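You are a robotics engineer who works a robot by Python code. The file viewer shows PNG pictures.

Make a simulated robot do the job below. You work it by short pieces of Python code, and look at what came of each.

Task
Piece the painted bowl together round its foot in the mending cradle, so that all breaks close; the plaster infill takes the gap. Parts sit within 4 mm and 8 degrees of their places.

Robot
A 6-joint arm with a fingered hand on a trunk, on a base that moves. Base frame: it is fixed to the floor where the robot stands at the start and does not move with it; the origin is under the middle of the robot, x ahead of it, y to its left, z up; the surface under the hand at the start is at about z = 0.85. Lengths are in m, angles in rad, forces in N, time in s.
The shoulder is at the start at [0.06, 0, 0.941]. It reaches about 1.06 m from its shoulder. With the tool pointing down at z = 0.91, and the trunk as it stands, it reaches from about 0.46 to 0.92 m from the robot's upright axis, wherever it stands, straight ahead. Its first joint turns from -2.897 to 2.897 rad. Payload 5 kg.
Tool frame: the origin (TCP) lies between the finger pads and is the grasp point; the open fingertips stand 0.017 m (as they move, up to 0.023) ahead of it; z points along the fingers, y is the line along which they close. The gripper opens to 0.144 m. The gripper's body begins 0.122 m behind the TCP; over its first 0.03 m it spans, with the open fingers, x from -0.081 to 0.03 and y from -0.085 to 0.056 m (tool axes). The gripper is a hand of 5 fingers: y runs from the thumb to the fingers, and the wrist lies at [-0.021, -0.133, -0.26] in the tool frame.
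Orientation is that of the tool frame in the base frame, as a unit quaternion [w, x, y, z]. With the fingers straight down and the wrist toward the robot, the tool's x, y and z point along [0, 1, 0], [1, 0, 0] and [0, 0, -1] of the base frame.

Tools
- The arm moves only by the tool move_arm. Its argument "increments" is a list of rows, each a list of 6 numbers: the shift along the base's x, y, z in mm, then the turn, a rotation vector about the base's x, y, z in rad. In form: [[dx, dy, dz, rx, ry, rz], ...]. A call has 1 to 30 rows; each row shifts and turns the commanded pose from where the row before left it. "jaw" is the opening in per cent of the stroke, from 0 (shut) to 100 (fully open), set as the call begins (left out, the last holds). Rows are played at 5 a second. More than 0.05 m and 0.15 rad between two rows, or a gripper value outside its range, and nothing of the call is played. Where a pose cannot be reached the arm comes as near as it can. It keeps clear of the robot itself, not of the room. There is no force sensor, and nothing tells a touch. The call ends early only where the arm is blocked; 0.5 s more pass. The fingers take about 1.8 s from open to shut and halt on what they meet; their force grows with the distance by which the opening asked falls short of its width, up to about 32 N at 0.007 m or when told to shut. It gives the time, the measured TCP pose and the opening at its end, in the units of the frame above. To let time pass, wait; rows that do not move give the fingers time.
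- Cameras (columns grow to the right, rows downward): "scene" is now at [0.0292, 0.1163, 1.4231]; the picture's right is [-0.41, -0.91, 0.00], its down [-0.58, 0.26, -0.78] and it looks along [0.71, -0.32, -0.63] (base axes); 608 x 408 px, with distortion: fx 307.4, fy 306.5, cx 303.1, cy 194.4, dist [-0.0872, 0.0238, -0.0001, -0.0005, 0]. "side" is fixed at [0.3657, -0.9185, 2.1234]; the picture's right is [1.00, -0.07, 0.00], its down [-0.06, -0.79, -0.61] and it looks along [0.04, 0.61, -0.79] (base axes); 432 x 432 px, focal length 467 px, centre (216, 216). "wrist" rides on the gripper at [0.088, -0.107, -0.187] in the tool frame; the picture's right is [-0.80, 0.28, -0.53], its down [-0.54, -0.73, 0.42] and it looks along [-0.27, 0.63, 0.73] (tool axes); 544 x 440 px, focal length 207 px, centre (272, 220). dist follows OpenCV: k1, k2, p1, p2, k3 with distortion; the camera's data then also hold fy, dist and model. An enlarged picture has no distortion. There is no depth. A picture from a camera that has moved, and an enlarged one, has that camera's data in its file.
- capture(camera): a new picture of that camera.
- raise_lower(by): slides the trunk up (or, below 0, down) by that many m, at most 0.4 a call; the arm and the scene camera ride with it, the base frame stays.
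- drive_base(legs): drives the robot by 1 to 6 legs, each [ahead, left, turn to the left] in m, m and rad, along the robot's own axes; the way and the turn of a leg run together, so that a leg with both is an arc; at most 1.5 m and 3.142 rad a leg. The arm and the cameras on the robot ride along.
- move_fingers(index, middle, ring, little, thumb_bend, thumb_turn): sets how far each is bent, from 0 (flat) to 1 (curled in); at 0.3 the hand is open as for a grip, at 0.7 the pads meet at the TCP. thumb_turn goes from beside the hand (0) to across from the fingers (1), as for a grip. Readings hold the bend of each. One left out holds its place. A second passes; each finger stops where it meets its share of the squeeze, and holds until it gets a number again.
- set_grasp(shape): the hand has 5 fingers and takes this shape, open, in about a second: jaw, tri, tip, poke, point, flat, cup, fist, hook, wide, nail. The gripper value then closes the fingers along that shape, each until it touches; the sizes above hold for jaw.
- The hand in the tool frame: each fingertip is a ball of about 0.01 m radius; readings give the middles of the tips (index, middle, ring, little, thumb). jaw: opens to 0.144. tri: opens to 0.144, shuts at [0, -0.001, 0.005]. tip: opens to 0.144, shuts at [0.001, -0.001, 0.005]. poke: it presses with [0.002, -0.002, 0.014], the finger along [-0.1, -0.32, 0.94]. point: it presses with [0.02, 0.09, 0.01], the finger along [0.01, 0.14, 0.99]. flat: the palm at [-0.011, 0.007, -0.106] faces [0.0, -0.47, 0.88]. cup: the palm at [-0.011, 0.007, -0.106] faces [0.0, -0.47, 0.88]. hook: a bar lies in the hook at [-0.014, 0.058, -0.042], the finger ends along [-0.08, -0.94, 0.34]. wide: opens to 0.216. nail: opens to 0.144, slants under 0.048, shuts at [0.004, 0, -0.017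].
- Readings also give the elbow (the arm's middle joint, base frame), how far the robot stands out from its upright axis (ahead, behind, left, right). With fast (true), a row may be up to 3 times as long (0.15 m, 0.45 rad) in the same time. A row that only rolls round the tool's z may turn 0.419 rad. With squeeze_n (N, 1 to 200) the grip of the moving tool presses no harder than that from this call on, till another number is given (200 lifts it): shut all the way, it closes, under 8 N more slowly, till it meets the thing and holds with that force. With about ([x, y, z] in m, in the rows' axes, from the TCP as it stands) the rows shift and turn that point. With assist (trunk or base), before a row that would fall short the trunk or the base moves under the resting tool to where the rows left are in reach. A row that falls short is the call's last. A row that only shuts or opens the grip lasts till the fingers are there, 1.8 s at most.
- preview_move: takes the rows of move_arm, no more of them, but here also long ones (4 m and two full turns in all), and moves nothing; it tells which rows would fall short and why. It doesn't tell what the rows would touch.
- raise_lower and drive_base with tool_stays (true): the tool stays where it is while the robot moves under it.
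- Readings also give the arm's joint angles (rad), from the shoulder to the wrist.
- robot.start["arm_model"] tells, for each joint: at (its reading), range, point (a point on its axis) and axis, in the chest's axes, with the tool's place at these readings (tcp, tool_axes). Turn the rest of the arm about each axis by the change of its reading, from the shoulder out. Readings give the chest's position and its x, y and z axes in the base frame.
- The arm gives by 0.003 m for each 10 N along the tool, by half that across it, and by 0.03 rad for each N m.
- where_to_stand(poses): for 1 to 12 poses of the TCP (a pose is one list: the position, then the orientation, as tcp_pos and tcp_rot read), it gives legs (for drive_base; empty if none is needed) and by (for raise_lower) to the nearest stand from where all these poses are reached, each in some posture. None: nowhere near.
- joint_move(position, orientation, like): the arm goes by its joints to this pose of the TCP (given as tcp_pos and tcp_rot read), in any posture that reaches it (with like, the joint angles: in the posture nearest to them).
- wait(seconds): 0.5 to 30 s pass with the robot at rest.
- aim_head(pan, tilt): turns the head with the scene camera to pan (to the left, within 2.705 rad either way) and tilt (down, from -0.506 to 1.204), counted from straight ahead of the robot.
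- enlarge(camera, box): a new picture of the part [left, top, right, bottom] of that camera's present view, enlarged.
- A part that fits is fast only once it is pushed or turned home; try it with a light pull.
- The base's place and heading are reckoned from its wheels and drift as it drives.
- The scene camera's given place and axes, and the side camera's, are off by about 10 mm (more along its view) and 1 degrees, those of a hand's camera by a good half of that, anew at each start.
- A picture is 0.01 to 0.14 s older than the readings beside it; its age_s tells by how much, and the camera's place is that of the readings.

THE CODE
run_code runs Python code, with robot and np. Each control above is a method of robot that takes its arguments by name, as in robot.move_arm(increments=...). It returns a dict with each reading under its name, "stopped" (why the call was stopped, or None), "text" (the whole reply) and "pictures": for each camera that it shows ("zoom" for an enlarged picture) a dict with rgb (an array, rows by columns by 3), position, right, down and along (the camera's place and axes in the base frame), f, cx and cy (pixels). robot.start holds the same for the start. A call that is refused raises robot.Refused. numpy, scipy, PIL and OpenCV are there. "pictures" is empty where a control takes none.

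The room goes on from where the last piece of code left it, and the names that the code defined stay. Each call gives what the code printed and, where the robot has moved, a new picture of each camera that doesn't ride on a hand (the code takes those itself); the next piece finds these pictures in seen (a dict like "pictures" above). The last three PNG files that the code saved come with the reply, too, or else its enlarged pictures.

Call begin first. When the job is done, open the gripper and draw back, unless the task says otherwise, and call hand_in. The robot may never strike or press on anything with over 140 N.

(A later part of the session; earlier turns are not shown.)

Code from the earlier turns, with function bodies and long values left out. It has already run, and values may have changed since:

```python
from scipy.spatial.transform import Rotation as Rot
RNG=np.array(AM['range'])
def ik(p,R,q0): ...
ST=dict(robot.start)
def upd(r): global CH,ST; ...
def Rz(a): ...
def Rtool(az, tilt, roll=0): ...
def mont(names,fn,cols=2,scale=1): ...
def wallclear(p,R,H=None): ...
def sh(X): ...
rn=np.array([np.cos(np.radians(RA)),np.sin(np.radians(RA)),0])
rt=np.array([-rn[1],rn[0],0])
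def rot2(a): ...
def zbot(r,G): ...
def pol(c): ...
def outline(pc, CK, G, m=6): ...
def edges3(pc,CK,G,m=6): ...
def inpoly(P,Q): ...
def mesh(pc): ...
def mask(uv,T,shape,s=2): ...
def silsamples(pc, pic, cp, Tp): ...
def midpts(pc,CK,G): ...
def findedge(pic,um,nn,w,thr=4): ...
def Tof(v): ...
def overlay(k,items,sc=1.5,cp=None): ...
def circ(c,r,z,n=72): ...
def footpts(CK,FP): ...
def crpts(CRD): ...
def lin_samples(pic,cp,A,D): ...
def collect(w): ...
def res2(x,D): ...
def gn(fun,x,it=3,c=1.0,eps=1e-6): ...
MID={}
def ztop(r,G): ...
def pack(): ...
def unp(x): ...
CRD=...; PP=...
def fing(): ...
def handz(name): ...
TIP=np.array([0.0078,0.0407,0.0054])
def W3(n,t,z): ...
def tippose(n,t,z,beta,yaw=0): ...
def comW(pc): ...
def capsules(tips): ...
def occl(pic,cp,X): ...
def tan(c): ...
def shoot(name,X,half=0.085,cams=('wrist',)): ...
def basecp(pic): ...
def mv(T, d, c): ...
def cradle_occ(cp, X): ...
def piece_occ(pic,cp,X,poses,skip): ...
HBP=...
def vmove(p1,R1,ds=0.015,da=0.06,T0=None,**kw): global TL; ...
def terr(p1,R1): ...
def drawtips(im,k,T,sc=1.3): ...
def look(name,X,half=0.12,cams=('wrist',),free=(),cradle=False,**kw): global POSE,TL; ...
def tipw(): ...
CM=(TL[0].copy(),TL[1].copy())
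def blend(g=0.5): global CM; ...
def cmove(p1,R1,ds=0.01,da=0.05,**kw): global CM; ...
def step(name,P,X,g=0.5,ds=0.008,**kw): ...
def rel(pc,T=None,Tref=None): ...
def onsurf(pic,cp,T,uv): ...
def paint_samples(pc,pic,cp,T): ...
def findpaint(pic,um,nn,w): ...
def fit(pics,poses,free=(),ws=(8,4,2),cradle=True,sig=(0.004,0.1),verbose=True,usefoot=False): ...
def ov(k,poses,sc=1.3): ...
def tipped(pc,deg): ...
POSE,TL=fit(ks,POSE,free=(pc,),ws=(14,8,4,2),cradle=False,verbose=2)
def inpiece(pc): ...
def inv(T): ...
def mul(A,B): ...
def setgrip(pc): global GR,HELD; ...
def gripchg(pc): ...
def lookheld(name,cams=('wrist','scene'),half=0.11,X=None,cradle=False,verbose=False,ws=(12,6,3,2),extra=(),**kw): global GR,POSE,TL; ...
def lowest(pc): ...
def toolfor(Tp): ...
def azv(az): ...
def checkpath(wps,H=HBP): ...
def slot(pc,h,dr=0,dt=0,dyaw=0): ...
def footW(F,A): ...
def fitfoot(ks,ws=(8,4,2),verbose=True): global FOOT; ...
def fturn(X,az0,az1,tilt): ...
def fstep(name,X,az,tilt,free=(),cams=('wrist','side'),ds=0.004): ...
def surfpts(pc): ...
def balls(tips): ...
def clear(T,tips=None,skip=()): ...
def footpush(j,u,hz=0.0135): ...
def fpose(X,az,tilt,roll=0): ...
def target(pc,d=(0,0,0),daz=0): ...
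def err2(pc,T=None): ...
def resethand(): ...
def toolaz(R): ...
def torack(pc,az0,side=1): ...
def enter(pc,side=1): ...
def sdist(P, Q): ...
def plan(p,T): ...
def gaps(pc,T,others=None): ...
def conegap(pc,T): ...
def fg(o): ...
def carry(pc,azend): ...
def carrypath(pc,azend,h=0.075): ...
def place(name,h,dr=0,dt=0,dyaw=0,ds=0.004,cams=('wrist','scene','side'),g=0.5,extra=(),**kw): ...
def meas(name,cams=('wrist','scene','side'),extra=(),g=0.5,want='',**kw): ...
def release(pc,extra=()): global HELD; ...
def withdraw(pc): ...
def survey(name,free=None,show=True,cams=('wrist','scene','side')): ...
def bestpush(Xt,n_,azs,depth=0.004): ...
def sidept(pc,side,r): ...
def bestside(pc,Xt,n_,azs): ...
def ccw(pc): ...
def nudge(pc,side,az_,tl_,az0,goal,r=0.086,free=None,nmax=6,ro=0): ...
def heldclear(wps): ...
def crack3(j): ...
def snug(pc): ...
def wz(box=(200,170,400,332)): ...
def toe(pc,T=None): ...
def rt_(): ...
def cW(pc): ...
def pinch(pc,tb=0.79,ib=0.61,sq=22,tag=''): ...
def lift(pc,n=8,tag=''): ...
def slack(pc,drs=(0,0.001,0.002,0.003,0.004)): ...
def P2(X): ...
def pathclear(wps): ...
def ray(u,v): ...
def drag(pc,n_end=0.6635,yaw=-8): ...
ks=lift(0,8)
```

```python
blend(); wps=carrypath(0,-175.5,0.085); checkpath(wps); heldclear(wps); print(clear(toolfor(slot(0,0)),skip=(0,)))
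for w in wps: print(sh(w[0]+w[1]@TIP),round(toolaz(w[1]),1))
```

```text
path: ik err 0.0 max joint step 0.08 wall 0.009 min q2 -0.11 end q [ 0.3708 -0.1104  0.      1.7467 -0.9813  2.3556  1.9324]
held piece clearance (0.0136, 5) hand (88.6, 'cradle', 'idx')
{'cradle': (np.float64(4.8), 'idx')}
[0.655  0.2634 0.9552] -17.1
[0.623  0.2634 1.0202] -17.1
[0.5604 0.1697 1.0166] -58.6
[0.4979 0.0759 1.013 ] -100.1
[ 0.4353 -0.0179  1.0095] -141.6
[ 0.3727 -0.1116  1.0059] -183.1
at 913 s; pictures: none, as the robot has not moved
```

```python
ks=carry(0,-175.5)
mont([drawtips(ov(k,POSE),k,TL) for k in ks[:2]],'a.png')
ks=meas('q0a2',extra=(6,5,2)); fitfoot(ks)
sr,st,sy=snug(0)
```

```text
path: ik err 0.0 max joint step 0.08 wall 0.009 min q2 -0.11 end q [ 0.3708 -0.1104  0.      1.7467 -0.9813  2.3556  1.9324]
{'cradle': (np.float64(4.8), 'idx')}
p0z in-hand change com [-0.2  0.4  0.6] rot [ 0.   0.2 -0.2] | index: below rim 15.5 out 6.8 daz 1.7 | thumb: below rim 12.9 out -18.3 daz 1.0
q0awrz/0:46:0.22 q0awrzP/0:53:0.10 q0awrz/cr:12:0.23 q0ascz/0:5:0.04 q0ascz/cr:16:0.15 q0asiz/0:57:0.17 q0asizP/0:71:0.14 q0asiz/cr:16:0.17
 cam corr wrist [-0.5 -0.1 -0. ] [ 0.02  0.01 -0.03] sd [0.13 0.14 0.22]
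 piece 0 sd [0.09 0.15 0.26] [0.16 0.14 0.19]
q0a in-hand change com [ 0.4 -0.6 -1.5] rot [-1.1 -0.2 -0.7] | index: below rim 16.9 out 8.3 daz 1.3 | thumb: below rim 13.9 out -16.7 daz 0.5
pc0 d(rad,ccw,z) [ 1.  -0.4 84.4] rot(rad,ccw,z) [ 0.3 -1.3  1.2] max 85.2
929.8 [0.56, 1.0, 1.0, 1.0, 0.74, 1.0] 0.0097 I [0.009, 0.0333, 0.0082] T [0.0048, 0.0112, -0.0032] M [-0.0147, -0.0105, -0.0798]
q0a2 in-hand change com [0.  0.1 0.1] rot [ 0. -0. -0.] | index: below rim 16.9 out 8.2 daz 1.2 | thumb: below rim 13.9 out -16.8 daz 0.5
   want  pc0 d(rad,ccw,z) [ 1.  -0.6 84.3] rot(rad,ccw,z) [ 0.3 -1.3  1.2] max 85.1 gaps {'foot': 1.9, 6: 1.3} cone 80.6
        pc6 d(rad,ccw,z) [-0.1  0.7  0.5] rot(rad,ccw,z) [-0.  -0.4  1. ] max 1.8
        pc5 d(rad,ccw,z) [-0.2 -0.2 -0.4] rot(rad,ccw,z) [-0.6 -0.  -0.5] max 0.8
        pc2 d(rad,ccw,z) [ 0.1 -0.   0.5] rot(rad,ccw,z) [-1.4 -0.4  0.5] max 2.0
foot d [-0.07 -0.26] |0.3| toward az -105 yaw -0.4  n=[('e', 12), ('r', 44), ('r', 45), ('e', 12), ('r', 47)] res 0.10
snug dr,dt mm [0.1 0.9] yaw 0.7 rms 0.14 {'foot': 0.0, 6: 0.3}
at 930 s; pictures: scene, side, a.png
```

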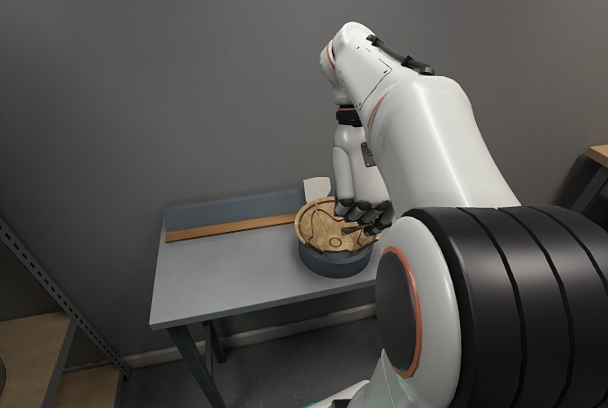

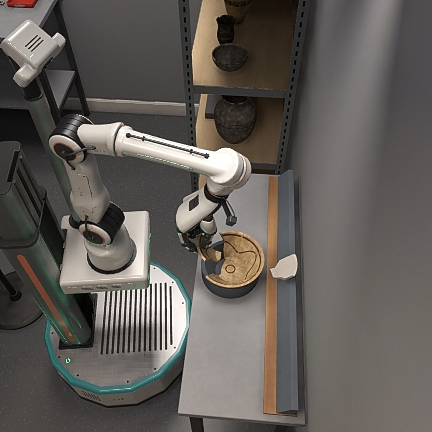

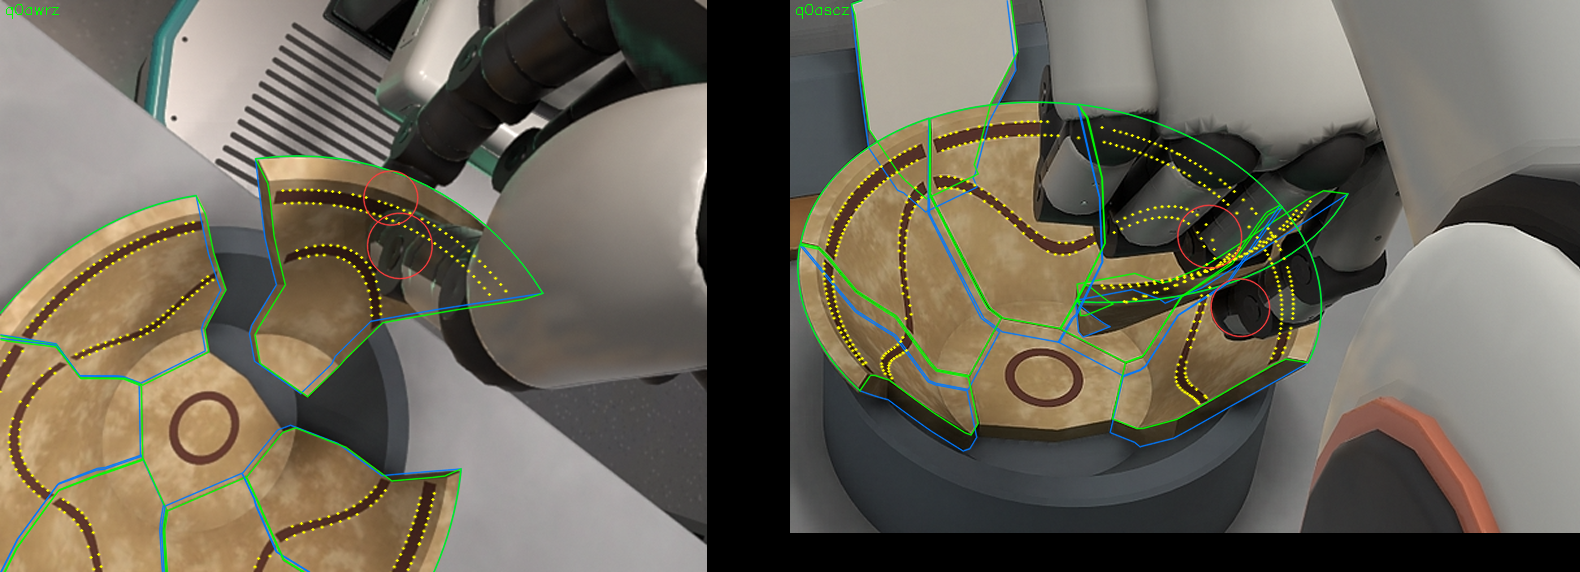

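```python
ks=place('q0b',0.045,sr+0.002,st-0.003,sy,ds=0.008)
ks=place('q0c',0.025,sr+0.002,st-0.004,sy,ds=0.005)
upd(robot.move_arm(increments=[[0]*6],squeeze_n=13)); upd(robot.wait(seconds=1.5)); fing()
ks=meas('q0d')
upd(robot.move_arm(increments=[[0]*6],squeeze_n=8)); upd(robot.wait(seconds=2)); fing()
ks=meas('q0e')
mont([drawtips(ov(k,POSE),k,TL) for k in (ks[0],ks[2])],'a.png')
```

```text
q0b in-hand change com [-0.2  0.4  0.7] rot [-0.  -0.1 -0.1] | index: below rim 16.3 out 7.7 daz 1.3 | thumb: below rim 13.4 out -17.3 daz 0.7
   want [ 2.1332 -2.1474 45.    ] pc0 d(rad,ccw,z) [ 0.1 -2.3 44.9] rot(rad,ccw,z) [-0.1  0.2  0.7] max 45.2 gaps {'foot': 0.6, 6: 2.0} cone 43.5
q0c in-hand change com [ 0.1 -0.  -0.2] rot [-0.1  0.   0. ] | index: below rim 16.5 out 7.8 daz 1.3 | thumb: below rim 13.5 out -17.2 daz 0.6
   want [ 2.1332 -3.1474 25.    ] pc0 d(rad,ccw,z) [ 1.1 -3.  25.5] rot(rad,ccw,z) [-0.1  0.2  0.7] max 26.0 gaps {'foot': 1.9, 6: 3.3} cone 22.5
935.5 [0.57, 1.0, 1.0, 1.0, 0.77, 1.0] 0.0104 I [0.0089, 0.0314, 0.0071] T [0.0041, 0.0099, -0.0053] M [-0.0141, -0.0103, -0.0826]
q0d in-hand change com [-1.  -2.7 -1.5] rot [ 2.4  1.5 -4.8] | index: below rim 16.0 out 8.0 daz 1.0 | thumb: below rim 12.8 out -17.0 daz 1.4
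   want  pc0 d(rad,ccw,z) [-1.1 -3.7 27.8] rot(rad,ccw,z) [3.1 2.2 4.8] max 30.7 gaps {'foot': -1.9, 6: 0.3} cone 23.4
938.1 [0.59, 1.0, 1.0, 1.0, 0.75, 1.0] 0.011 I [0.0083, 0.0292, 0.0077] T [0.0057, 0.0065, -0.0062] M [-0.0141, -0.0103, -0.0826]
q0e in-hand change com [ 0.  -3.4 -1. ] rot [ 0.9 -2.4  4.1] | index: below rim 16.8 out 8.9 daz 1.1 | thumb: below rim 13.0 out -17.6 daz 1.7
   want  pc0 d(rad,ccw,z) [-4.  -3.2 29.8] rot(rad,ccw,z) [-0.2  3.5  1.5] max 33.4 gaps {'foot': -5.1, 6: -1.4} cone 31.2
at 938 s; pictures: scene, side, a.png
```

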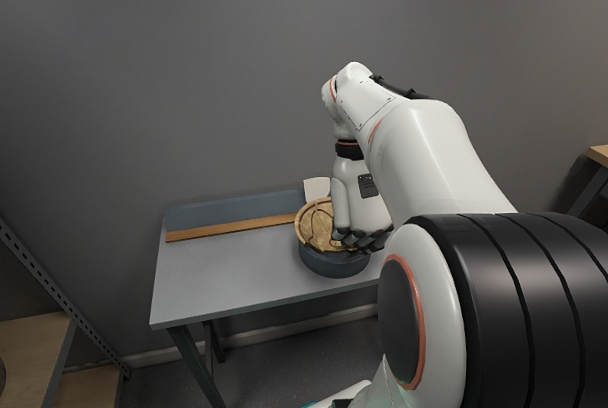

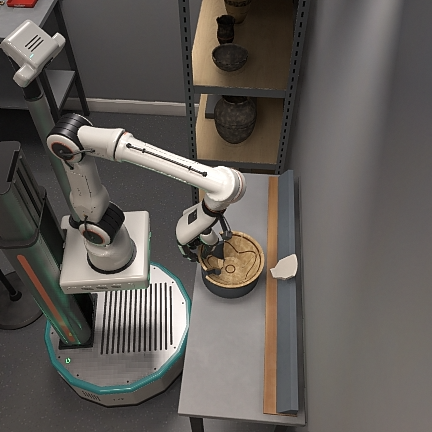

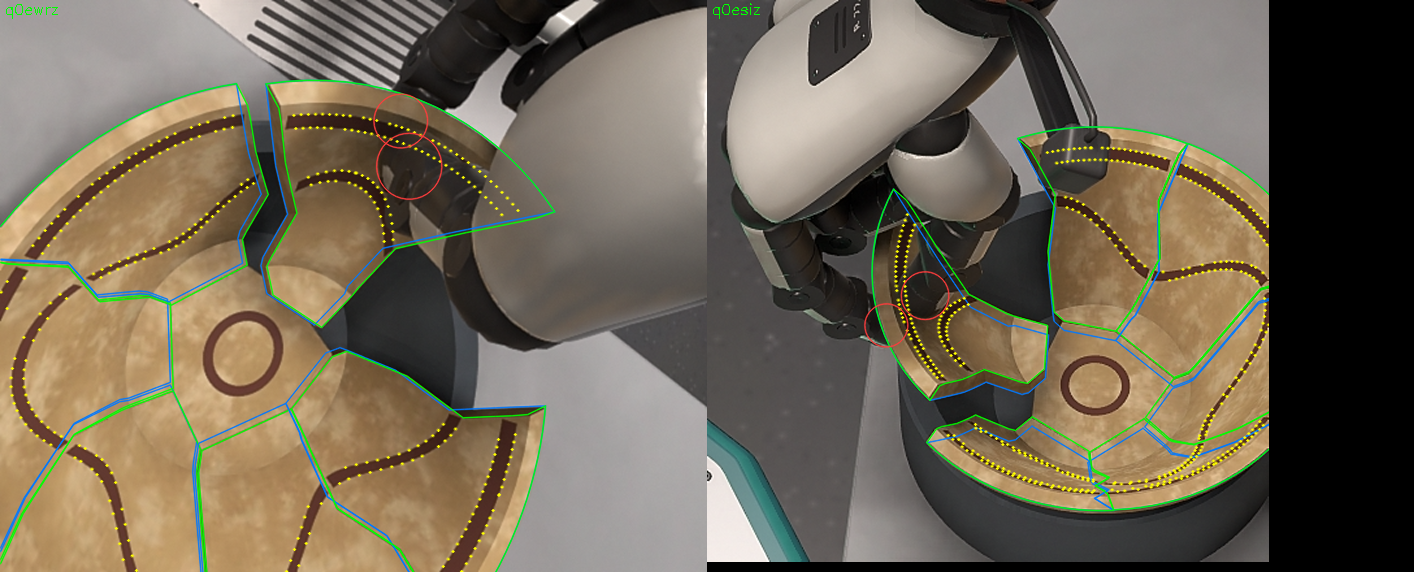

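```python
upd(robot.wait(seconds=1)); fing(); ks=meas('q0e2')
print(clear(toolfor(slot(0,0)),skip=(0,)))
ks=place('q0f',0.022,sr+0.002,st-0.002,sy,ds=0.003)
ks=place('q0g',0.013,sr+0.0015,st-0.0015,sy,ds=0.003); fing()
mont([drawtips(ov(k,POSE),k,TL) for k in (ks[0],ks[2])],'a.png')
```

```text
939.1 [0.59, 1.0, 1.0, 1.0, 0.75, 1.0] 0.011 I [0.0083, 0.0292, 0.0077] T [0.0057, 0.0065, -0.0062] M [-0.0141, -0.0103, -0.0826]
q0e2 in-hand change com [ 0.  -0.1 -0.1] rot [-0. -0.  0.] | index: below rim 16.9 out 9.0 daz 1.1 | thumb: below rim 13.1 out -17.4 daz 1.7
   want  pc0 d(rad,ccw,z) [-4.1 -3.1 30. ] rot(rad,ccw,z) [-0.2  3.5  1.4] max 33.6 gaps {'foot': -5.1, 6: -1.4} cone 31.4
{'cradle': (np.float64(3.5), 'idx'), 6: (np.float64(29.4), 'th')}
q0f in-hand change com [-0.1  0.1  0.2] rot [0.1 0.  0. ] | index: below rim 16.7 out 8.8 daz 1.2 | thumb: below rim 13.0 out -17.6 daz 1.8
   want [ 2.1332 -1.1474 22.    ] pc0 d(rad,ccw,z) [ 2.8 -1.4 21.7] rot(rad,ccw,z) [ 0.2 -0.1  0.6] max 22.0 gaps {'foot': 3.1, 6: 3.0} cone 17.3
q0g in-hand change com [-0.1  0.2  0.1] rot [-0.1 -0.  -0.1] | index: below rim 16.6 out 8.7 daz 1.2 | thumb: below rim 12.9 out -17.8 daz 1.8
   want [ 1.6332 -0.6474 13.    ] pc0 d(rad,ccw,z) [ 1.1 -1.7 12.7] rot(rad,ccw,z) [ 0.2 -0.1  0.8] max 13.0 gaps {'foot': 1.6, 6: 2.5} cone 10.1
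942.3 [0.59, 1.0, 1.0, 1.0, 0.75, 1.0] 0.011 I [0.0083, 0.0292, 0.0077] T [0.0057, 0.0065, -0.0062] M [-0.0141, -0.0103, -0.0826]
at 942 s; pictures: scene, side, a.png
```

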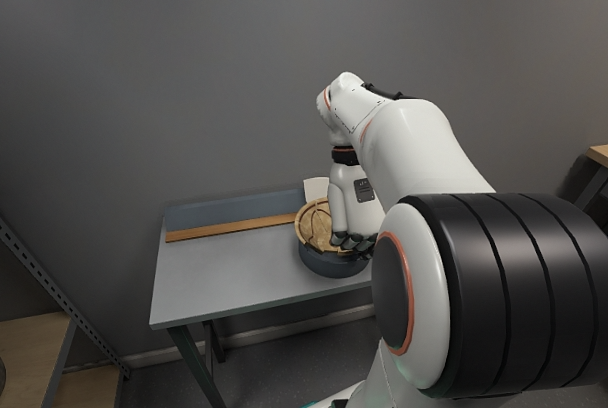

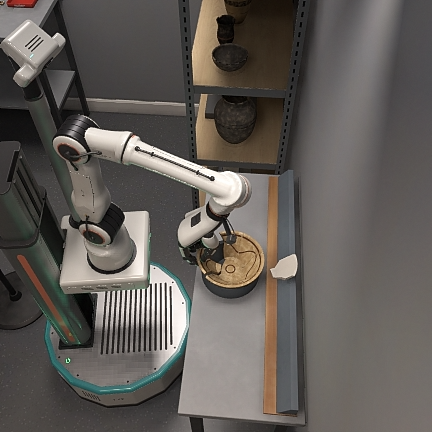

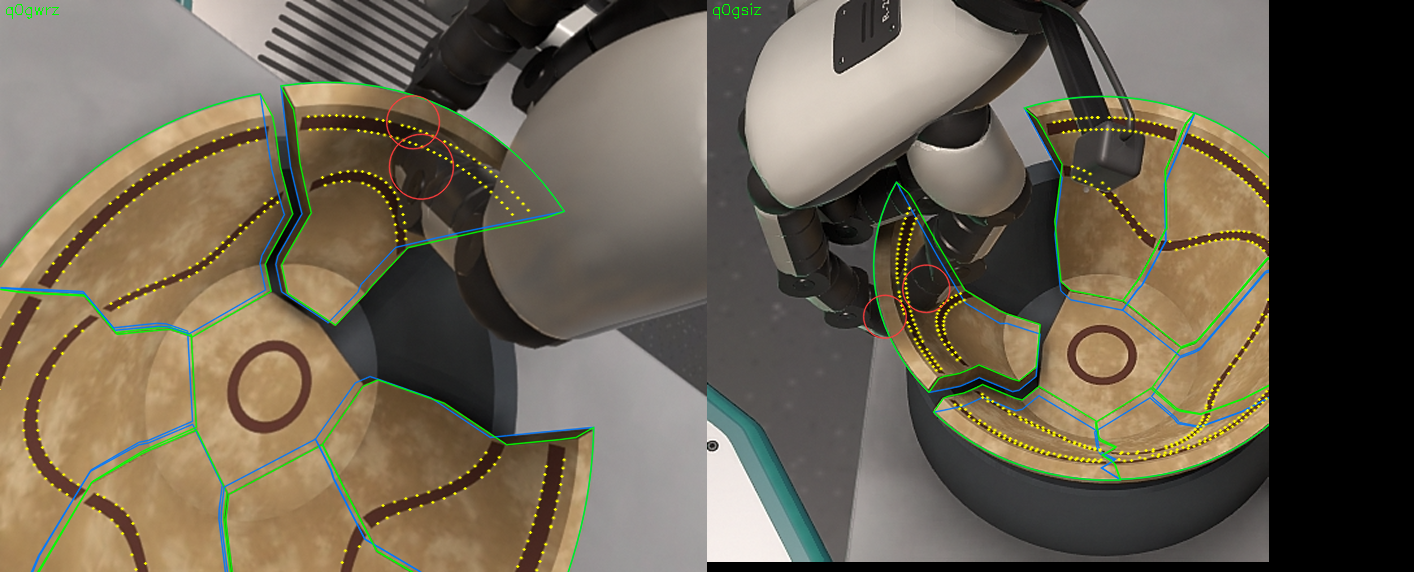

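```python
ks=place('q0h',0.006,sr+0.001,st-0.001,sy,ds=0.002)
ks=place('q0i',0.0025,sr+0.0005,st,sy,ds=0.0015,extra=(6,)); fitfoot(ks)
ks=place('q0j',0.0008,sr,st+0.0004,sy+0.2,ds=0.001,extra=(6,)); fitfoot(ks); fing()
mont([drawtips(ov(k,POSE),k,TL) for k in (ks[0],ks[2])],'a.png')
```

```text
q0h in-hand change com [-0.1 -0.  -0.1] rot [-0.1  0.   0.1] | index: below rim 16.7 out 8.8 daz 1.3 | thumb: below rim 12.9 out -17.7 daz 1.9
   want [ 1.1332 -0.1474  6.    ] pc0 d(rad,ccw,z) [ 2.1 -0.5  6. ] rot(rad,ccw,z) [ 0.2 -0.2  0.6] max 6.5 gaps {'foot': 2.4, 6: 2.0} cone 2.8
q0i in-hand change com [-0.1 -0.   0. ] rot [-0.1  0.   0.1] | index: below rim 16.7 out 8.8 daz 1.3 | thumb: below rim 12.9 out -17.6 daz 1.9
   want [0.6332 0.8526 2.5   ] pc0 d(rad,ccw,z) [1.4 0.4 3. ] rot(rad,ccw,z) [ 0.2 -0.3  0.5] max 3.5 gaps {'foot': 1.6, 6: 0.1} cone 0.9
        pc6 d(rad,ccw,z) [-0.   0.5  1.4] rot(rad,ccw,z) [-1.8 -0.3  1.2] max 3.4
foot d [-0.14 -0.23] |0.3| toward az -122 yaw -0.4  n=[('e', 6), ('r', 45), ('e', 6), ('r', 47)] res 0.08
q0j in-hand change com [-0.3 -0.7 -0.2] rot [ 1.1 -0.4 -0.3] | index: below rim 16.3 out 9.0 daz 1.3 | thumb: below rim 13.0 out -17.5 daz 2.0
   want [0.1332 1.2526 0.8   ] pc0 d(rad,ccw,z) [0.9 0.6 0.9] rot(rad,ccw,z) [-0.4  1.1  0.9] max 2.8 gaps {'foot': 0.2, 6: 1.2} cone 0.1
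        pc6 d(rad,ccw,z) [0.  1.  1.3] rot(rad,ccw,z) [-0.1 -0.4  0.9] max 2.3
foot d [-0.12 -0.19] |0.2| toward az -122 yaw -0.3  n=[('e', 6), ('r', 44), ('e', 6), ('r', 46)] res 0.08
946.7 [0.59, 1.0, 1.0, 1.0, 0.75, 1.0] 0.0102 I [0.0083, 0.0292, 0.0077] T [0.0057, 0.0065, -0.0062] M [-0.0141, -0.0103, -0.0826]
at 947 s; pictures: scene, side, a.png
```

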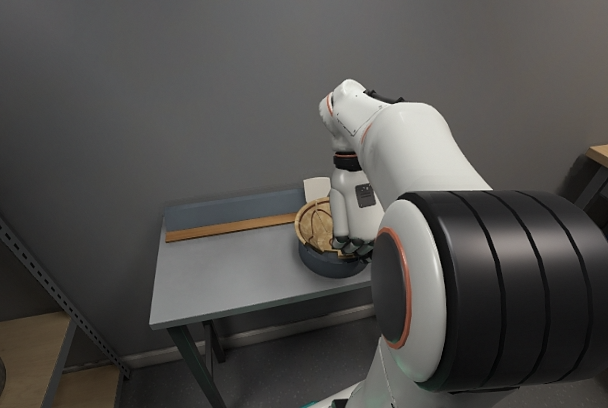

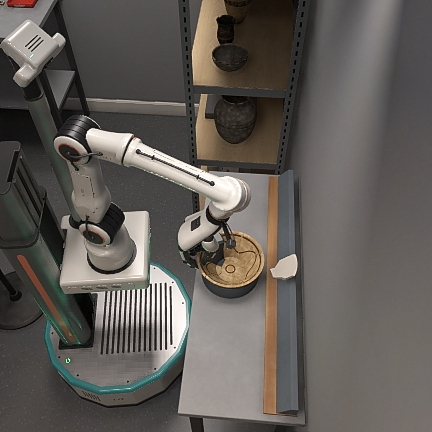

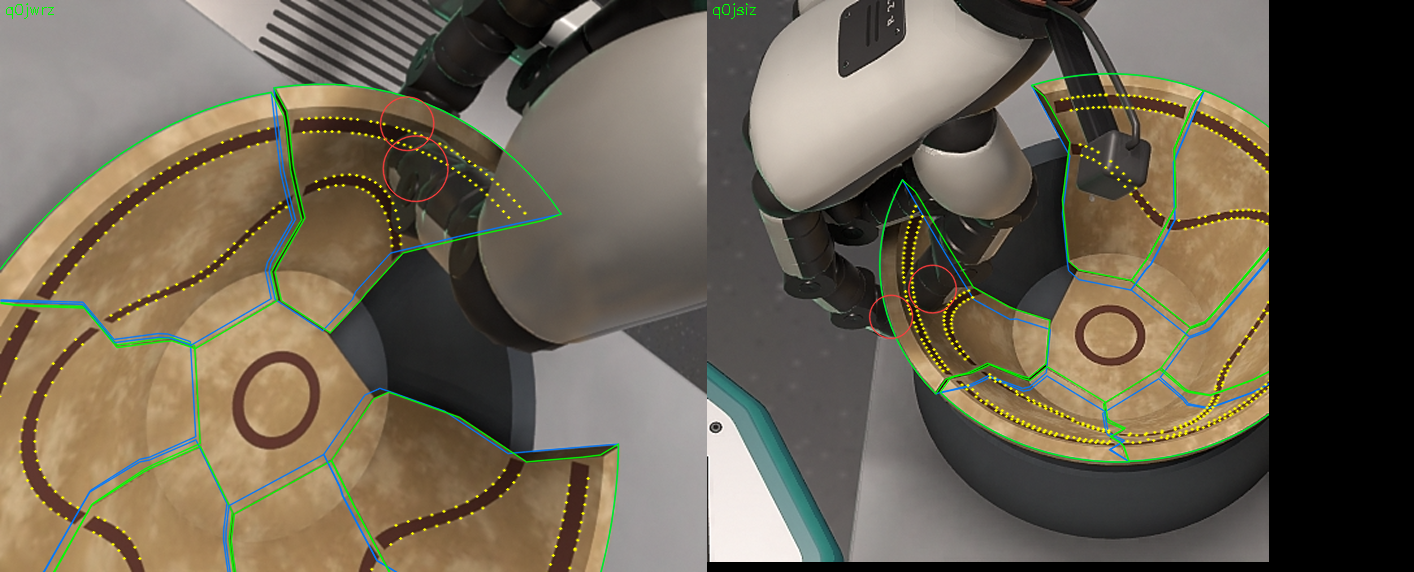

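```python
cmove(CM[0]+azv(MID[0])*(-0.0009)+azv(MID[0]+90)*0.0009+[0,0,-0.0005],CM[1],ds=0.001); upd(robot.wait(seconds=0.5))
ks=meas('q0k',extra=(6,)); fitfoot(ks); fing()
mont([drawtips(ov(k,POSE),k,TL) for k in (ks[0],ks[2])],'a.png')
```

```text
q0k in-hand change com [-0.5  0.7  0.5] rot [-0.8 -0.4  0.2] | index: below rim 16.3 out 8.6 daz 1.6 | thumb: below rim 12.7 out -17.9 daz 2.2
   want  pc0 d(rad,ccw,z) [0.4 1.3 0.8] rot(rad,ccw,z) [-1.   0.3  0.8] max 2.9 gaps {'foot': 0.1, 6: 0.3} cone 0.1
        pc6 d(rad,ccw,z) [0.  0.9 1.4] rot(rad,ccw,z) [-0.  -0.5  0.7] max 2.1
foot d [-0.12 -0.17] |0.2| toward az -126 yaw -0.3  n=[('e', 6), ('r', 46), ('r', 3), ('e', 6), ('r', 48)] res 0.08
947.8 [0.59, 1.0, 1.0, 1.0, 0.75, 1.0] 0.0103 I [0.0083, 0.0292, 0.0077] T [0.0057, 0.0065, -0.0062] M [-0.0141, -0.0103, -0.0826]
at 948 s; pictures: scene, side, a.png
```

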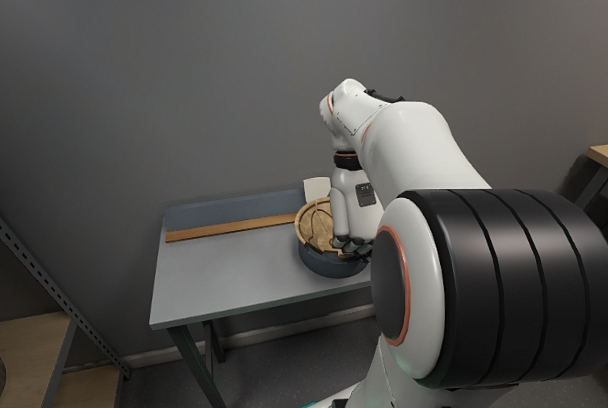

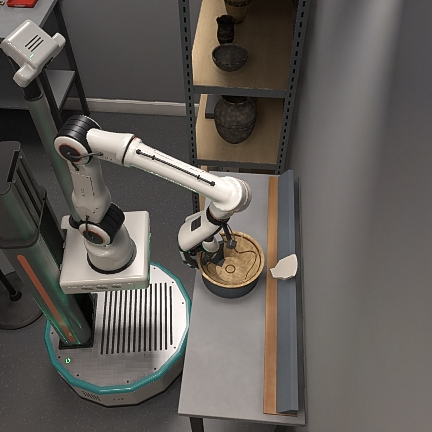

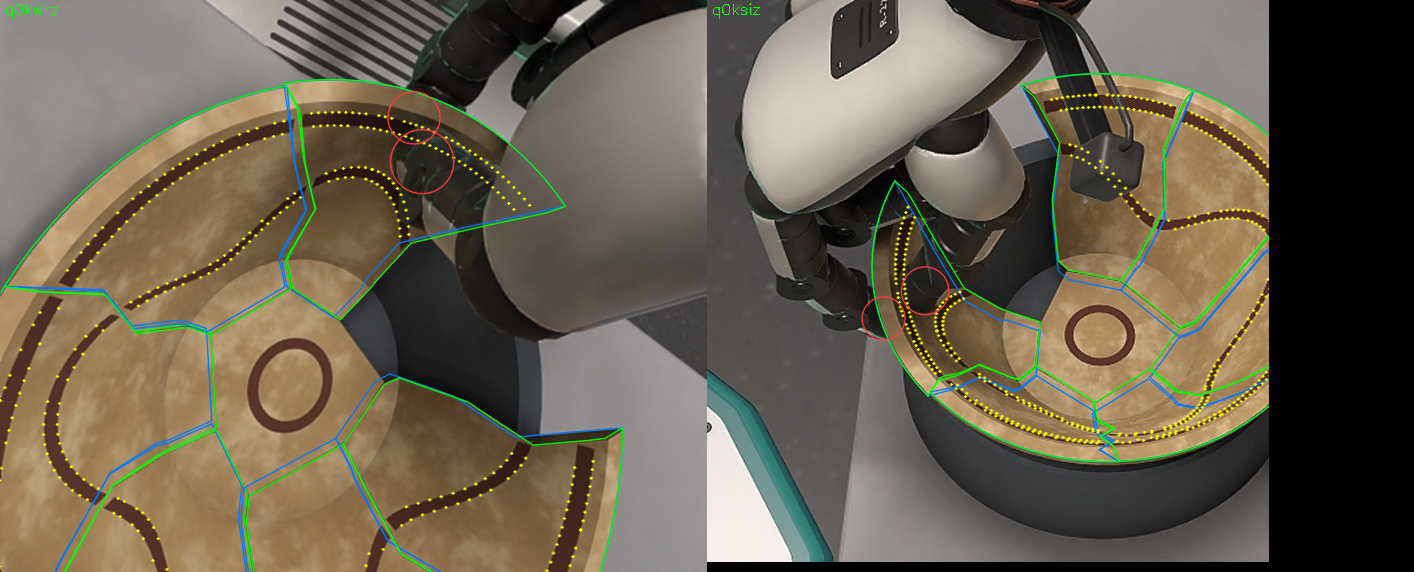

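```python
ks=release(0,(6,))
withdraw(0)
ks=survey('s0')
mont([ov(k,POSE) for k in ks[:2]],'a.png')
```

```text
950.6 [0.49, 1.0, 1.0, 1.0, 0.72, 1.0] 0.0439 I [0.0084, 0.0484, 0.0063] T [0.0, -0.0105, 0.0041] M [-0.0141, -0.0103, -0.0826]
foot d [-0.12 -0.22] |0.2| toward az -118 yaw -0.2  n=[('e', 6), ('r', 42), ('r', 2), ('e', 6), ('r', 47)] res 0.09
pc0 d(rad,ccw,z) [ 0.   0.3 -0.8] rot(rad,ccw,z) [ 0.4 -0.2  0.5] max 1.2 {'foot': 0.1, 6: 0.9}
pc6 d(rad,ccw,z) [0.  1.1 1.1] rot(rad,ccw,z) [-0.  -0.5  0.8] max 2.2 {'foot': -0.0, 2: -1.1, 0: 0.9}
index: below rim 7.0 out 25.0 daz 0.7 | thumb: below rim 28.2 out -30.6 daz 1.8 {'cradle': (np.float64(17.5), 'idx'), 0: (np.float64(12.9), 'th'), 6: (np.float64(25.5), 'th')}
foot d [-0.06 -0.16] |0.2| toward az -111 yaw 0.0  n=[('e', 6), ('r', 46), ('r', 45), ('e', 6), ('r', 46)] res 0.11
pc5 d(rad,ccw,z) [-0.2 -0.1 -0.2] rot(rad,ccw,z) [-0.6  0.1 -0.5] max 0.8 {'foot': -0.1, 4: -0.2}
pc4 d(rad,ccw,z) [-0.2  0.  -0. ] rot(rad,ccw,z) [0.4 0.2 0.3] max 0.5 {'foot': -0.1, 5: -0.2, 1: 0.5}
pc1 d(rad,ccw,z) [-0.2 -0.3 -0.3] rot(rad,ccw,z) [-0.1  0.2 -0.2] max 0.6 {'foot': -0.3, 4: 0.5, 2: -0.3}
pc2 d(rad,ccw,z) [ 0.2 -0.1 -0.2] rot(rad,ccw,z) [-0.5 -0.9  0.1] max 1.3 {'foot': 0.5, 1: -0.3, 6: -0.6}
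pc6 d(rad,ccw,z) [-0.   0.9  0.4] rot(rad,ccw,z) [ 0.7 -0.3  0.7] max 1.5 {'foot': -0.0, 2: -0.6, 0: -0.4}
pc0 d(rad,ccw,z) [-0.   1.2  0.9] rot(rad,ccw,z) [-0.1 -0.5  0.7] max 2.1 {'foot': 0.2, 6: -0.4}
at 954 s; pictures: scene, side, a.png
```

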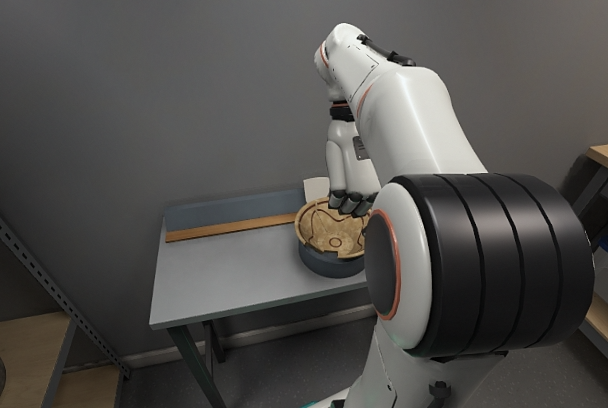

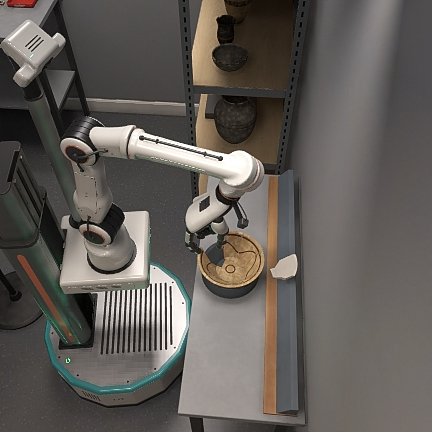

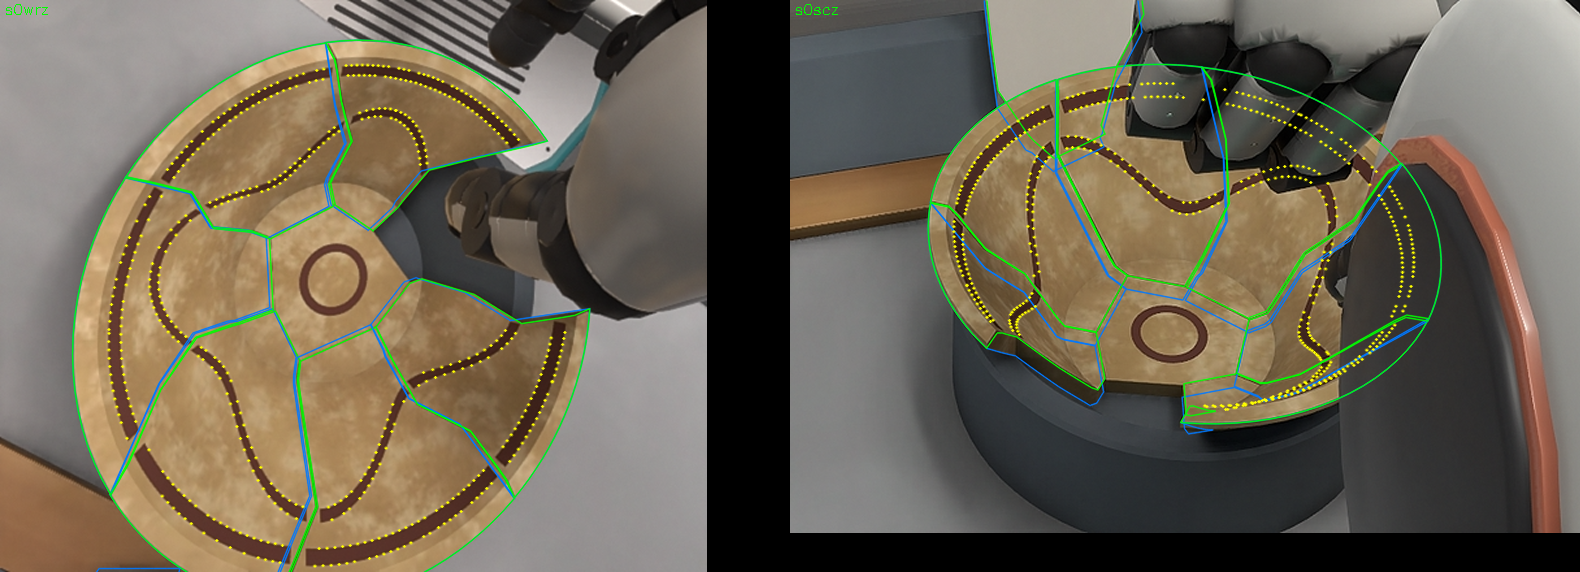

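```python
cmove(CM[0]+[0,0,0.015],CM[1],ds=0.01)
resethand(); upd(robot.move_fingers(thumb_bend=0.78)); upd(robot.wait(seconds=1.5)); fing()
slack(3,(0,0.001,0.002))
Xt,n_=sidept(0,'R',0.086); r_=bestside(0,Xt,n_,range(-255,-89,15))
Xt,n_=sidept(5,'L',0.086); r_=bestside(5,Xt,n_,range(-255,-89,15))
```

```text
966.2 [0.53, 1.0, 1.0, 1.0, 0.6, 1.0] 0.0556 I [0.0073, 0.0412, 0.0065] T [0.0002, -0.0289, 0.0037] M [-0.0137, -0.0106, -0.081]
968.9 [0.53, 1.0, 1.0, 1.0, 0.77, 1.0] 0.018 I [0.0073, 0.0412, 0.0065] T [0.0038, 0.0105, -0.0048] M [-0.0137, -0.0106, -0.081]
dr 0 dt,yaw [0.47 0.22] {'foot': 0.1, 0: 0.8, 5: 0.9}
dr 0.001 dt,yaw [0.35 0.05] {'foot': 1.0, 0: 0.9, 5: 0.9}
dr 0.002 dt,yaw [0.32 0.05] {'foot': 1.9, 0: 0.9, 5: 0.9}
(6.1, -255, 0, 0, 4.1, {'cradle': (6.6, 'idx')}) (array([ 0.6234,  0.1383,  0.    ,  1.7623, -0.3765,  2.2067,  3.002 ]), np.float64(0.007375665627438437))
(6.6, -255, 10, 0, 5.0, {'cradle': (6.6, 'idx')}) (array([ 0.6104,  0.0488,  0.    ,  1.7972, -0.4001,  2.1361,  3.002 ]), np.float64(0.03685923728866066))
(6.5, -255, 20, 0, 5.6, {'cradle': (6.5, 'idx')}) (array([ 0.6028, -0.0532,  0.    ,  1.8501, -0.4098,  2.0504,  3.002 ]), np.float64(0.06659896672788612))
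(6.5, -255, 0, 10, 6.1, {'cradle': (6.5, 'idx')}) (array([ 0.5649,  0.2459,  0.    ,  1.6463, -0.568 ,  2.3878,  3.002 ]), np.float64(0.01840126722196026))
(6.0, -240, 0, 10, 4.0, {'cradle': (6.5, 'idx'), 5: (26.9, 'curl')}) (array([ 0.4529,  0.2562,  0.    ,  1.6351, -0.6705,  2.3934,  2.8873]), np.float64(1.8619717631632486e-10))
(4.9, -210, 10, 0, 3.2, {'cradle': (4.9, 'idx'), 4: (28.5, 'th')}) (array([ 0.2377,  0.1724,  0.    ,  1.6592, -0.6463,  2.2006,  2.6461]), np.float64(1.0196018693462079e-12))
(4.9, -195, 10, 0, 3.5, {'cradle': (4.9, 'idx'), 4: (26.0, 'th')}) (array([ 0.1712,  0.1685,  0.    ,  1.664 , -0.7508,  2.2257,  2.4385]), np.float64(1.8256968920684821e-13))
(5.1, -210, 0, -10, 4.5, {'cradle': (5.1, 'idx'), 4: (25.4, 'th')}) (array([ 0.3457,  0.2884,  0.    ,  1.5712, -0.6768,  2.4359,  2.3303]), np.float64(2.5773541357399883e-14))
(4.9, -210, 20, 0, 3.8, {'cradle': (4.9, 'idx')}) (array([ 0.2051,  0.025 ,  0.    ,  1.7907, -0.5518,  1.9651,  2.8073]), np.float64(2.269269750809108e-08))
(4.9, -195, 20, 0, 5.8, {'cradle': (4.9, 'idx')}) (array([ 0.1607,  0.0152,  0.    ,  1.8016, -0.6228,  1.9821,  2.5877]), np.float64(3.3225802885358644e-09))
at 969 s; pictures: scene, side
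```

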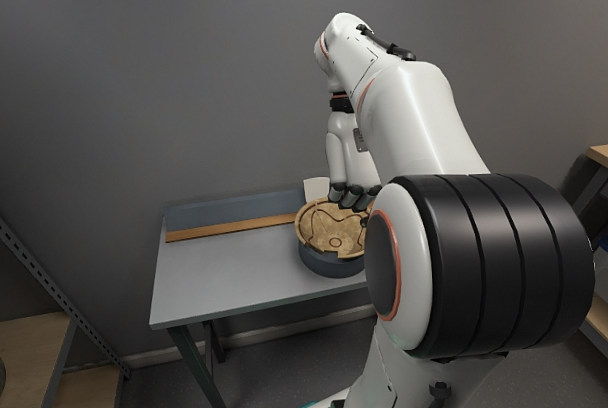

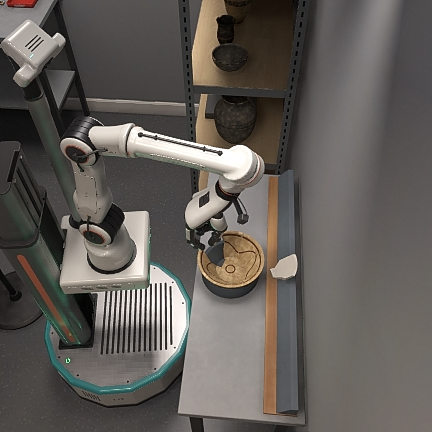

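```python
print([ (j['range']) for j in robot.start['arm_model']['joints']] if 'joints' in robot.start['arm_model'] else robot.start['arm_model'])
T0=toolfor(slot(0,0)); print(toolaz(T0[1]),np.degrees(np.arccos(-T0[1][2,2])))
C3=np.array([CRD[0],CRD[1],0])
for d in (-42.9,-47.9,-52.9,-57.9):
    R=Rz(d); T=(R@(T0[0]-C3)+C3,R@T0[1]); print(d,round(toolaz(T[1]),1),ik(*T,ST['joint angles']), ik(T[0]+[0,0,0.085],T[1],ST['joint angles']))
```

```text
{'at': [0.48607, -0.307, 0.0, 1.89316, 0.02182, 1.16745, -0.90862], 'range': [[-2.86234, 2.86234], [-1.46608, 2.05949], [0.0, 0.0], [0.03491, 2.56563], [-2.86234, 2.86234], [-2.86234, 2.86234], [-3.00197, 3.00197]], 'point': [[0.0598, -0.0001, -0.1714], [0.0597, -0.0001, 0.0003], [0.0313, 0.0149, 0.1014], [-0.0019, 0.0324, 0.3493], [0.1147, -0.0292, 0.3864], [0.3613, -0.1595, 0.3822], [0.4035, -0.1596, 0.3263]], 'axis': [[0.0003, 0.0001, -1.0], [0.4671, 0.8842, 0.0002], [0.0, 0.0, 0.0], [0.4671, 0.8842, 0.0002], [0.8841, -0.467, -0.0152], [0.8468, 0.5317, 0.0115], [0.6019, -0.0006, -0.7986]], 'slides': [False, False, False, False, False, False, False], 'tcp': [0.4947, -0.1384, 0.122], 'tool_axes': [[0.0007, 1.0, -0.0002], [1.0, -0.0007, 0.0], [0.0, -0.0002, -1.0]]}
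-184.85560567563698 13.915916444424107
-42.9 -227.8 (array([ 0.3556, -0.0423,  0.    ,  1.8983, -0.4955,  2.0227,  2.9277]), np.float64(8.585345072448234e-10)) (array([ 0.3555, -0.063 ,  0.    ,  1.7126, -0.6895,  2.3499,  2.7648]), np.float64(5.4798475260975095e-11))
-47.9 -232.8 (array([ 0.3637, -0.0365,  0.    ,  1.8908, -0.4572,  2.0109,  3.002 ]), np.float64(0.003489071978075668)) (array([ 0.3564, -0.0599,  0.    ,  1.7094, -0.6384,  2.3196,  2.8732]), np.float64(1.806951071745128e-11))
-52.9 -237.8 (array([ 0.3992, -0.02  ,  0.    ,  1.8684, -0.4347,  2.0401,  3.002 ]), np.float64(0.02026952567071356)) (array([ 0.3575, -0.057 ,  0.    ,  1.7063, -0.5874,  2.2858,  2.9822]), np.float64(1.1080002586225692e-08))
-57.9 -242.8 (array([ 0.4347, -0.0039,  0.    ,  1.8479, -0.413 ,  2.068 ,  3.002 ]), np.float64(0.037253127354137404)) (array([ 0.3837, -0.0367,  0.    ,  1.6784, -0.5741,  2.3154,  3.002 ]), np.float64(0.01411192822879394))
at 969 s; pictures: none, as the robot has not moved
```

```python
RNG0=RNG.copy(); RNG[6]=[-4,4]
Xs=np.r_[CRD[:2],0]+azv(131.6)*0.098+[0,0,0.92]
q0=np.array(ST['joint angles'])
for dz in (0,0.1,0.15,0.2,0.25,0.3):
    o=[]
    for az,tl in ((-234,14),(-238,14),(-238,22),(-246,22)):
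        R=Rtool(az,tl); q,e=ik(Xs+[0,0,dz]-R@TIP,R,q0); o.append(f'{q[6]:.2f}')
    print(dz,o,q.round(2))
RNG[:]=RNG0
print(ST['text'][:1500])
```

```text
0 ['3.04', '3.10', '3.24', '3.36'] [ 0.33 -0.12  0.    1.95 -0.38  1.81  3.36]
0.1 ['2.86', '2.93', '3.09', '3.22'] [ 0.33 -0.13  0.    1.71 -0.56  2.16  3.22]
0.15 ['2.70', '2.78', '2.97', '3.12'] [ 0.33 -0.11  0.    1.57 -0.69  2.36  3.12]
0.2 ['2.53', '2.58', '2.78', '2.95'] [ 0.33 -0.07  0.    1.4  -0.87  2.62  2.95]
0.25 ['2.56', '2.62', '2.64', '2.76'] [ 0.33 -0.05  0.    1.27 -1.08  2.86  2.76]
0.3 ['2.59', '2.65', '2.66', '2.79'] [ 0.32 -0.07  0.    1.2  -1.08  2.86  2.79]
time: 968.9
tcp_pos: [0.4095, -0.1631, 1.032]
tcp_rot: [0.089, -0.675, 0.727, -0.086]
gripper_width: 0.018
shape: fingers
bend: [0.53, 1.0, 1.0, 1.0, 0.77, 1.0]
fingertips: [[0.0073, 0.0412, 0.0065], [-0.0137, -0.0106, -0.081], [-0.0347, -0.0132, -0.088], [-0.0515, -0.0142, -0.0948], [0.0038, 0.0105, -0.0048]]
joint angles: [0.347, -0.026, 0.0, 1.639, -1.063, 2.471, 1.885]
elbow: [0.09, -0.0092, 1.2981]
trunk travel left (down, up): [-0.35, 0.24]
robot x, y, heading: [-0.0046, -0.0008, -0.001]
stands out: [0.538, 0.319, 0.319, 0.319]
chest position: [0.0007, -0.0013, 0.9406]
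chest axes: [[1.0, 0.0, -0.0005], [0.0, 1.0, -0.0001], [0.0005, 0.0001, 1.0]]
head pan, tilt: [-0.421, 0.684]
at 969 s; pictures: none, as the robot has not moved
```

```python
RNG[6]=[-4,4]; RNG[5]=[-4,4]
for tsh in (0,0.1,0.15,0.2,0.25):
  for dz in (0,0.06,0.12):
    off=-W3(0,tsh,0)+[0,0,dz]; o=[]
    for az,tl in ((-234,14),(-238,14),(-238,22),(-246,22)):
        R=Rtool(az,tl); q,e=ik(Xs+off-R@TIP,R,q0); o.append(f'{q[6]:.2f}')
    R=Rtool(-234,13); qh,e=ik(Xs+off+[0,0,0.085]-R@TIP,R,q0)
    w=tippose(0.664,-0.0875,0.912,-4,-8); qp,e=ik(w[0]+off,w[1],[0.4,0.2,0,1.5,0,1,-0.8])
    w=tippose(0.68,-0.0575,0.94,16,0); qe,e2=ik(w[0]+off,w[1],[0.4,0.2,0,1.5,0,1,-0.8])
    print(tsh,dz,'q7',o,'hover q6',qh[5].round(2),'pick',qp.round(2),'enter',qe.round(2),round(e2,4))
RNG[:]=RNG0
```

```text
0 0 q7 ['3.04', '3.10', '3.24', '3.36'] hover q6 2.34 pick [ 0.39  0.06  0.    1.86 -0.12  0.76 -0.33] enter [ 0.4  -0.09  0.    2.13  0.72  0.32 -1.  ] 0.0
0 0.06 q7 ['2.95', '3.01', '3.16', '3.29'] hover q6 2.63 pick [ 0.39  0.03  0.    1.75 -0.18  0.93 -0.36] enter [ 0.4  -0.14  0.    2.03  0.41  0.46 -0.76] 0.0
0 0.12 q7 ['2.81', '2.88', '3.05', '3.19'] hover q6 3.14 pick [ 0.39  0.02  0.    1.61 -0.24  1.1  -0.4 ] enter [ 0.4  -0.17  0.    1.9   0.24  0.61 -0.65] 0.0
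0.1 0 q7 ['2.81', '2.87', '2.99', '3.12'] hover q6 2.43 pick [ 0.59  0.14  0.    1.76  0.03  0.81 -0.64] enter [ 0.63  0.01  0.    2.02  0.89  0.51 -1.4 ] 0.0
0.1 0.06 q7 ['2.69', '2.75', '2.90', '3.03'] hover q6 2.79 pick [ 0.59  0.12  0.    1.64 -0.05  0.98 -0.64] enter [ 0.63 -0.04  0.    1.92  0.64  0.62 -1.18] 0.0
0.1 0.12 q7 ['2.50', '2.58', '2.77', '2.91'] hover q6 3.14 pick [ 0.59  0.11  0.    1.5  -0.13  1.15 -0.66] enter [ 0.63 -0.07  0.    1.8   0.46  0.75 -1.04] 0.0
0.15 0 q7 ['2.70', '2.76', '2.89', '3.01'] hover q6 2.48 pick [ 0.67  0.21  0.    1.68  0.08  0.86 -0.77] enter [ 0.73  0.07  0.    1.95  0.89  0.61 -1.51] 0.0
0.15 0.06 q7 ['2.57', '2.63', '2.78', '2.91'] hover q6 2.9 pick [ 0.67  0.18  0.    1.56 -0.01  1.02 -0.76] enter [ 0.73  0.03  0.    1.85  0.68  0.7  -1.31] 0.0
0.15 0.12 q7 ['2.36', '2.43', '2.64', '2.78'] hover q6 3.14 pick [ 0.67  0.18  0.    1.42 -0.09  1.19 -0.77] enter [ 0.73  0.    0.    1.73  0.51  0.82 -1.18] 0.0
0.2 0 q7 ['2.60', '2.65', '2.78', '2.91'] hover q6 2.54 pick [ 0.75  0.28  0.    1.58  0.11  0.91 -0.88] enter [ 0.82  0.15  0.    1.85  0.87  0.7  -1.58] 0.0
0.2 0.06 q7 ['2.45', '2.52', '2.68', '2.81'] hover q6 3.14 pick [ 0.75  0.26  0.    1.47  0.02  1.07 -0.87] enter [ 0.82  0.11  0.    1.76  0.69  0.79 -1.41] 0.0
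0.2 0.12 q7 ['2.20', '2.28', '2.52', '2.66'] hover q6 3.14 pick [ 0.75  0.26  0.    1.32 -0.06  1.24 -0.87] enter [ 0.82  0.09  0.    1.64  0.54  0.9  -1.28] 0.0
0.25 0 q7 ['2.49', '2.55', '2.69', '2.81'] hover q6 2.61 pick [ 0.83  0.36  0.    1.47  0.12  0.97 -0.98] enter [ 0.9   0.24  0.    1.75  0.84  0.78 -1.63] 0.0
0.25 0.06 q7 ['2.33', '2.39', '2.57', '2.70'] hover q6 3.14 pick [ 0.83  0.35  0.    1.35  0.03  1.13 -0.96] enter [ 0.9   0.2   0.    1.65  0.68  0.87 -1.48] 0.0
0.25 0.12 q7 ['2.02', '2.09', '2.40', '2.54'] hover q6 3.14 pick [ 0.83  0.36  0.    1.19 -0.05  1.31 -0.96] enter [ 0.9   0.18  0.    1.52  0.54  0.98 -1.36] 0.0
at 969 s; pictures: none, as the robot has not moved
```

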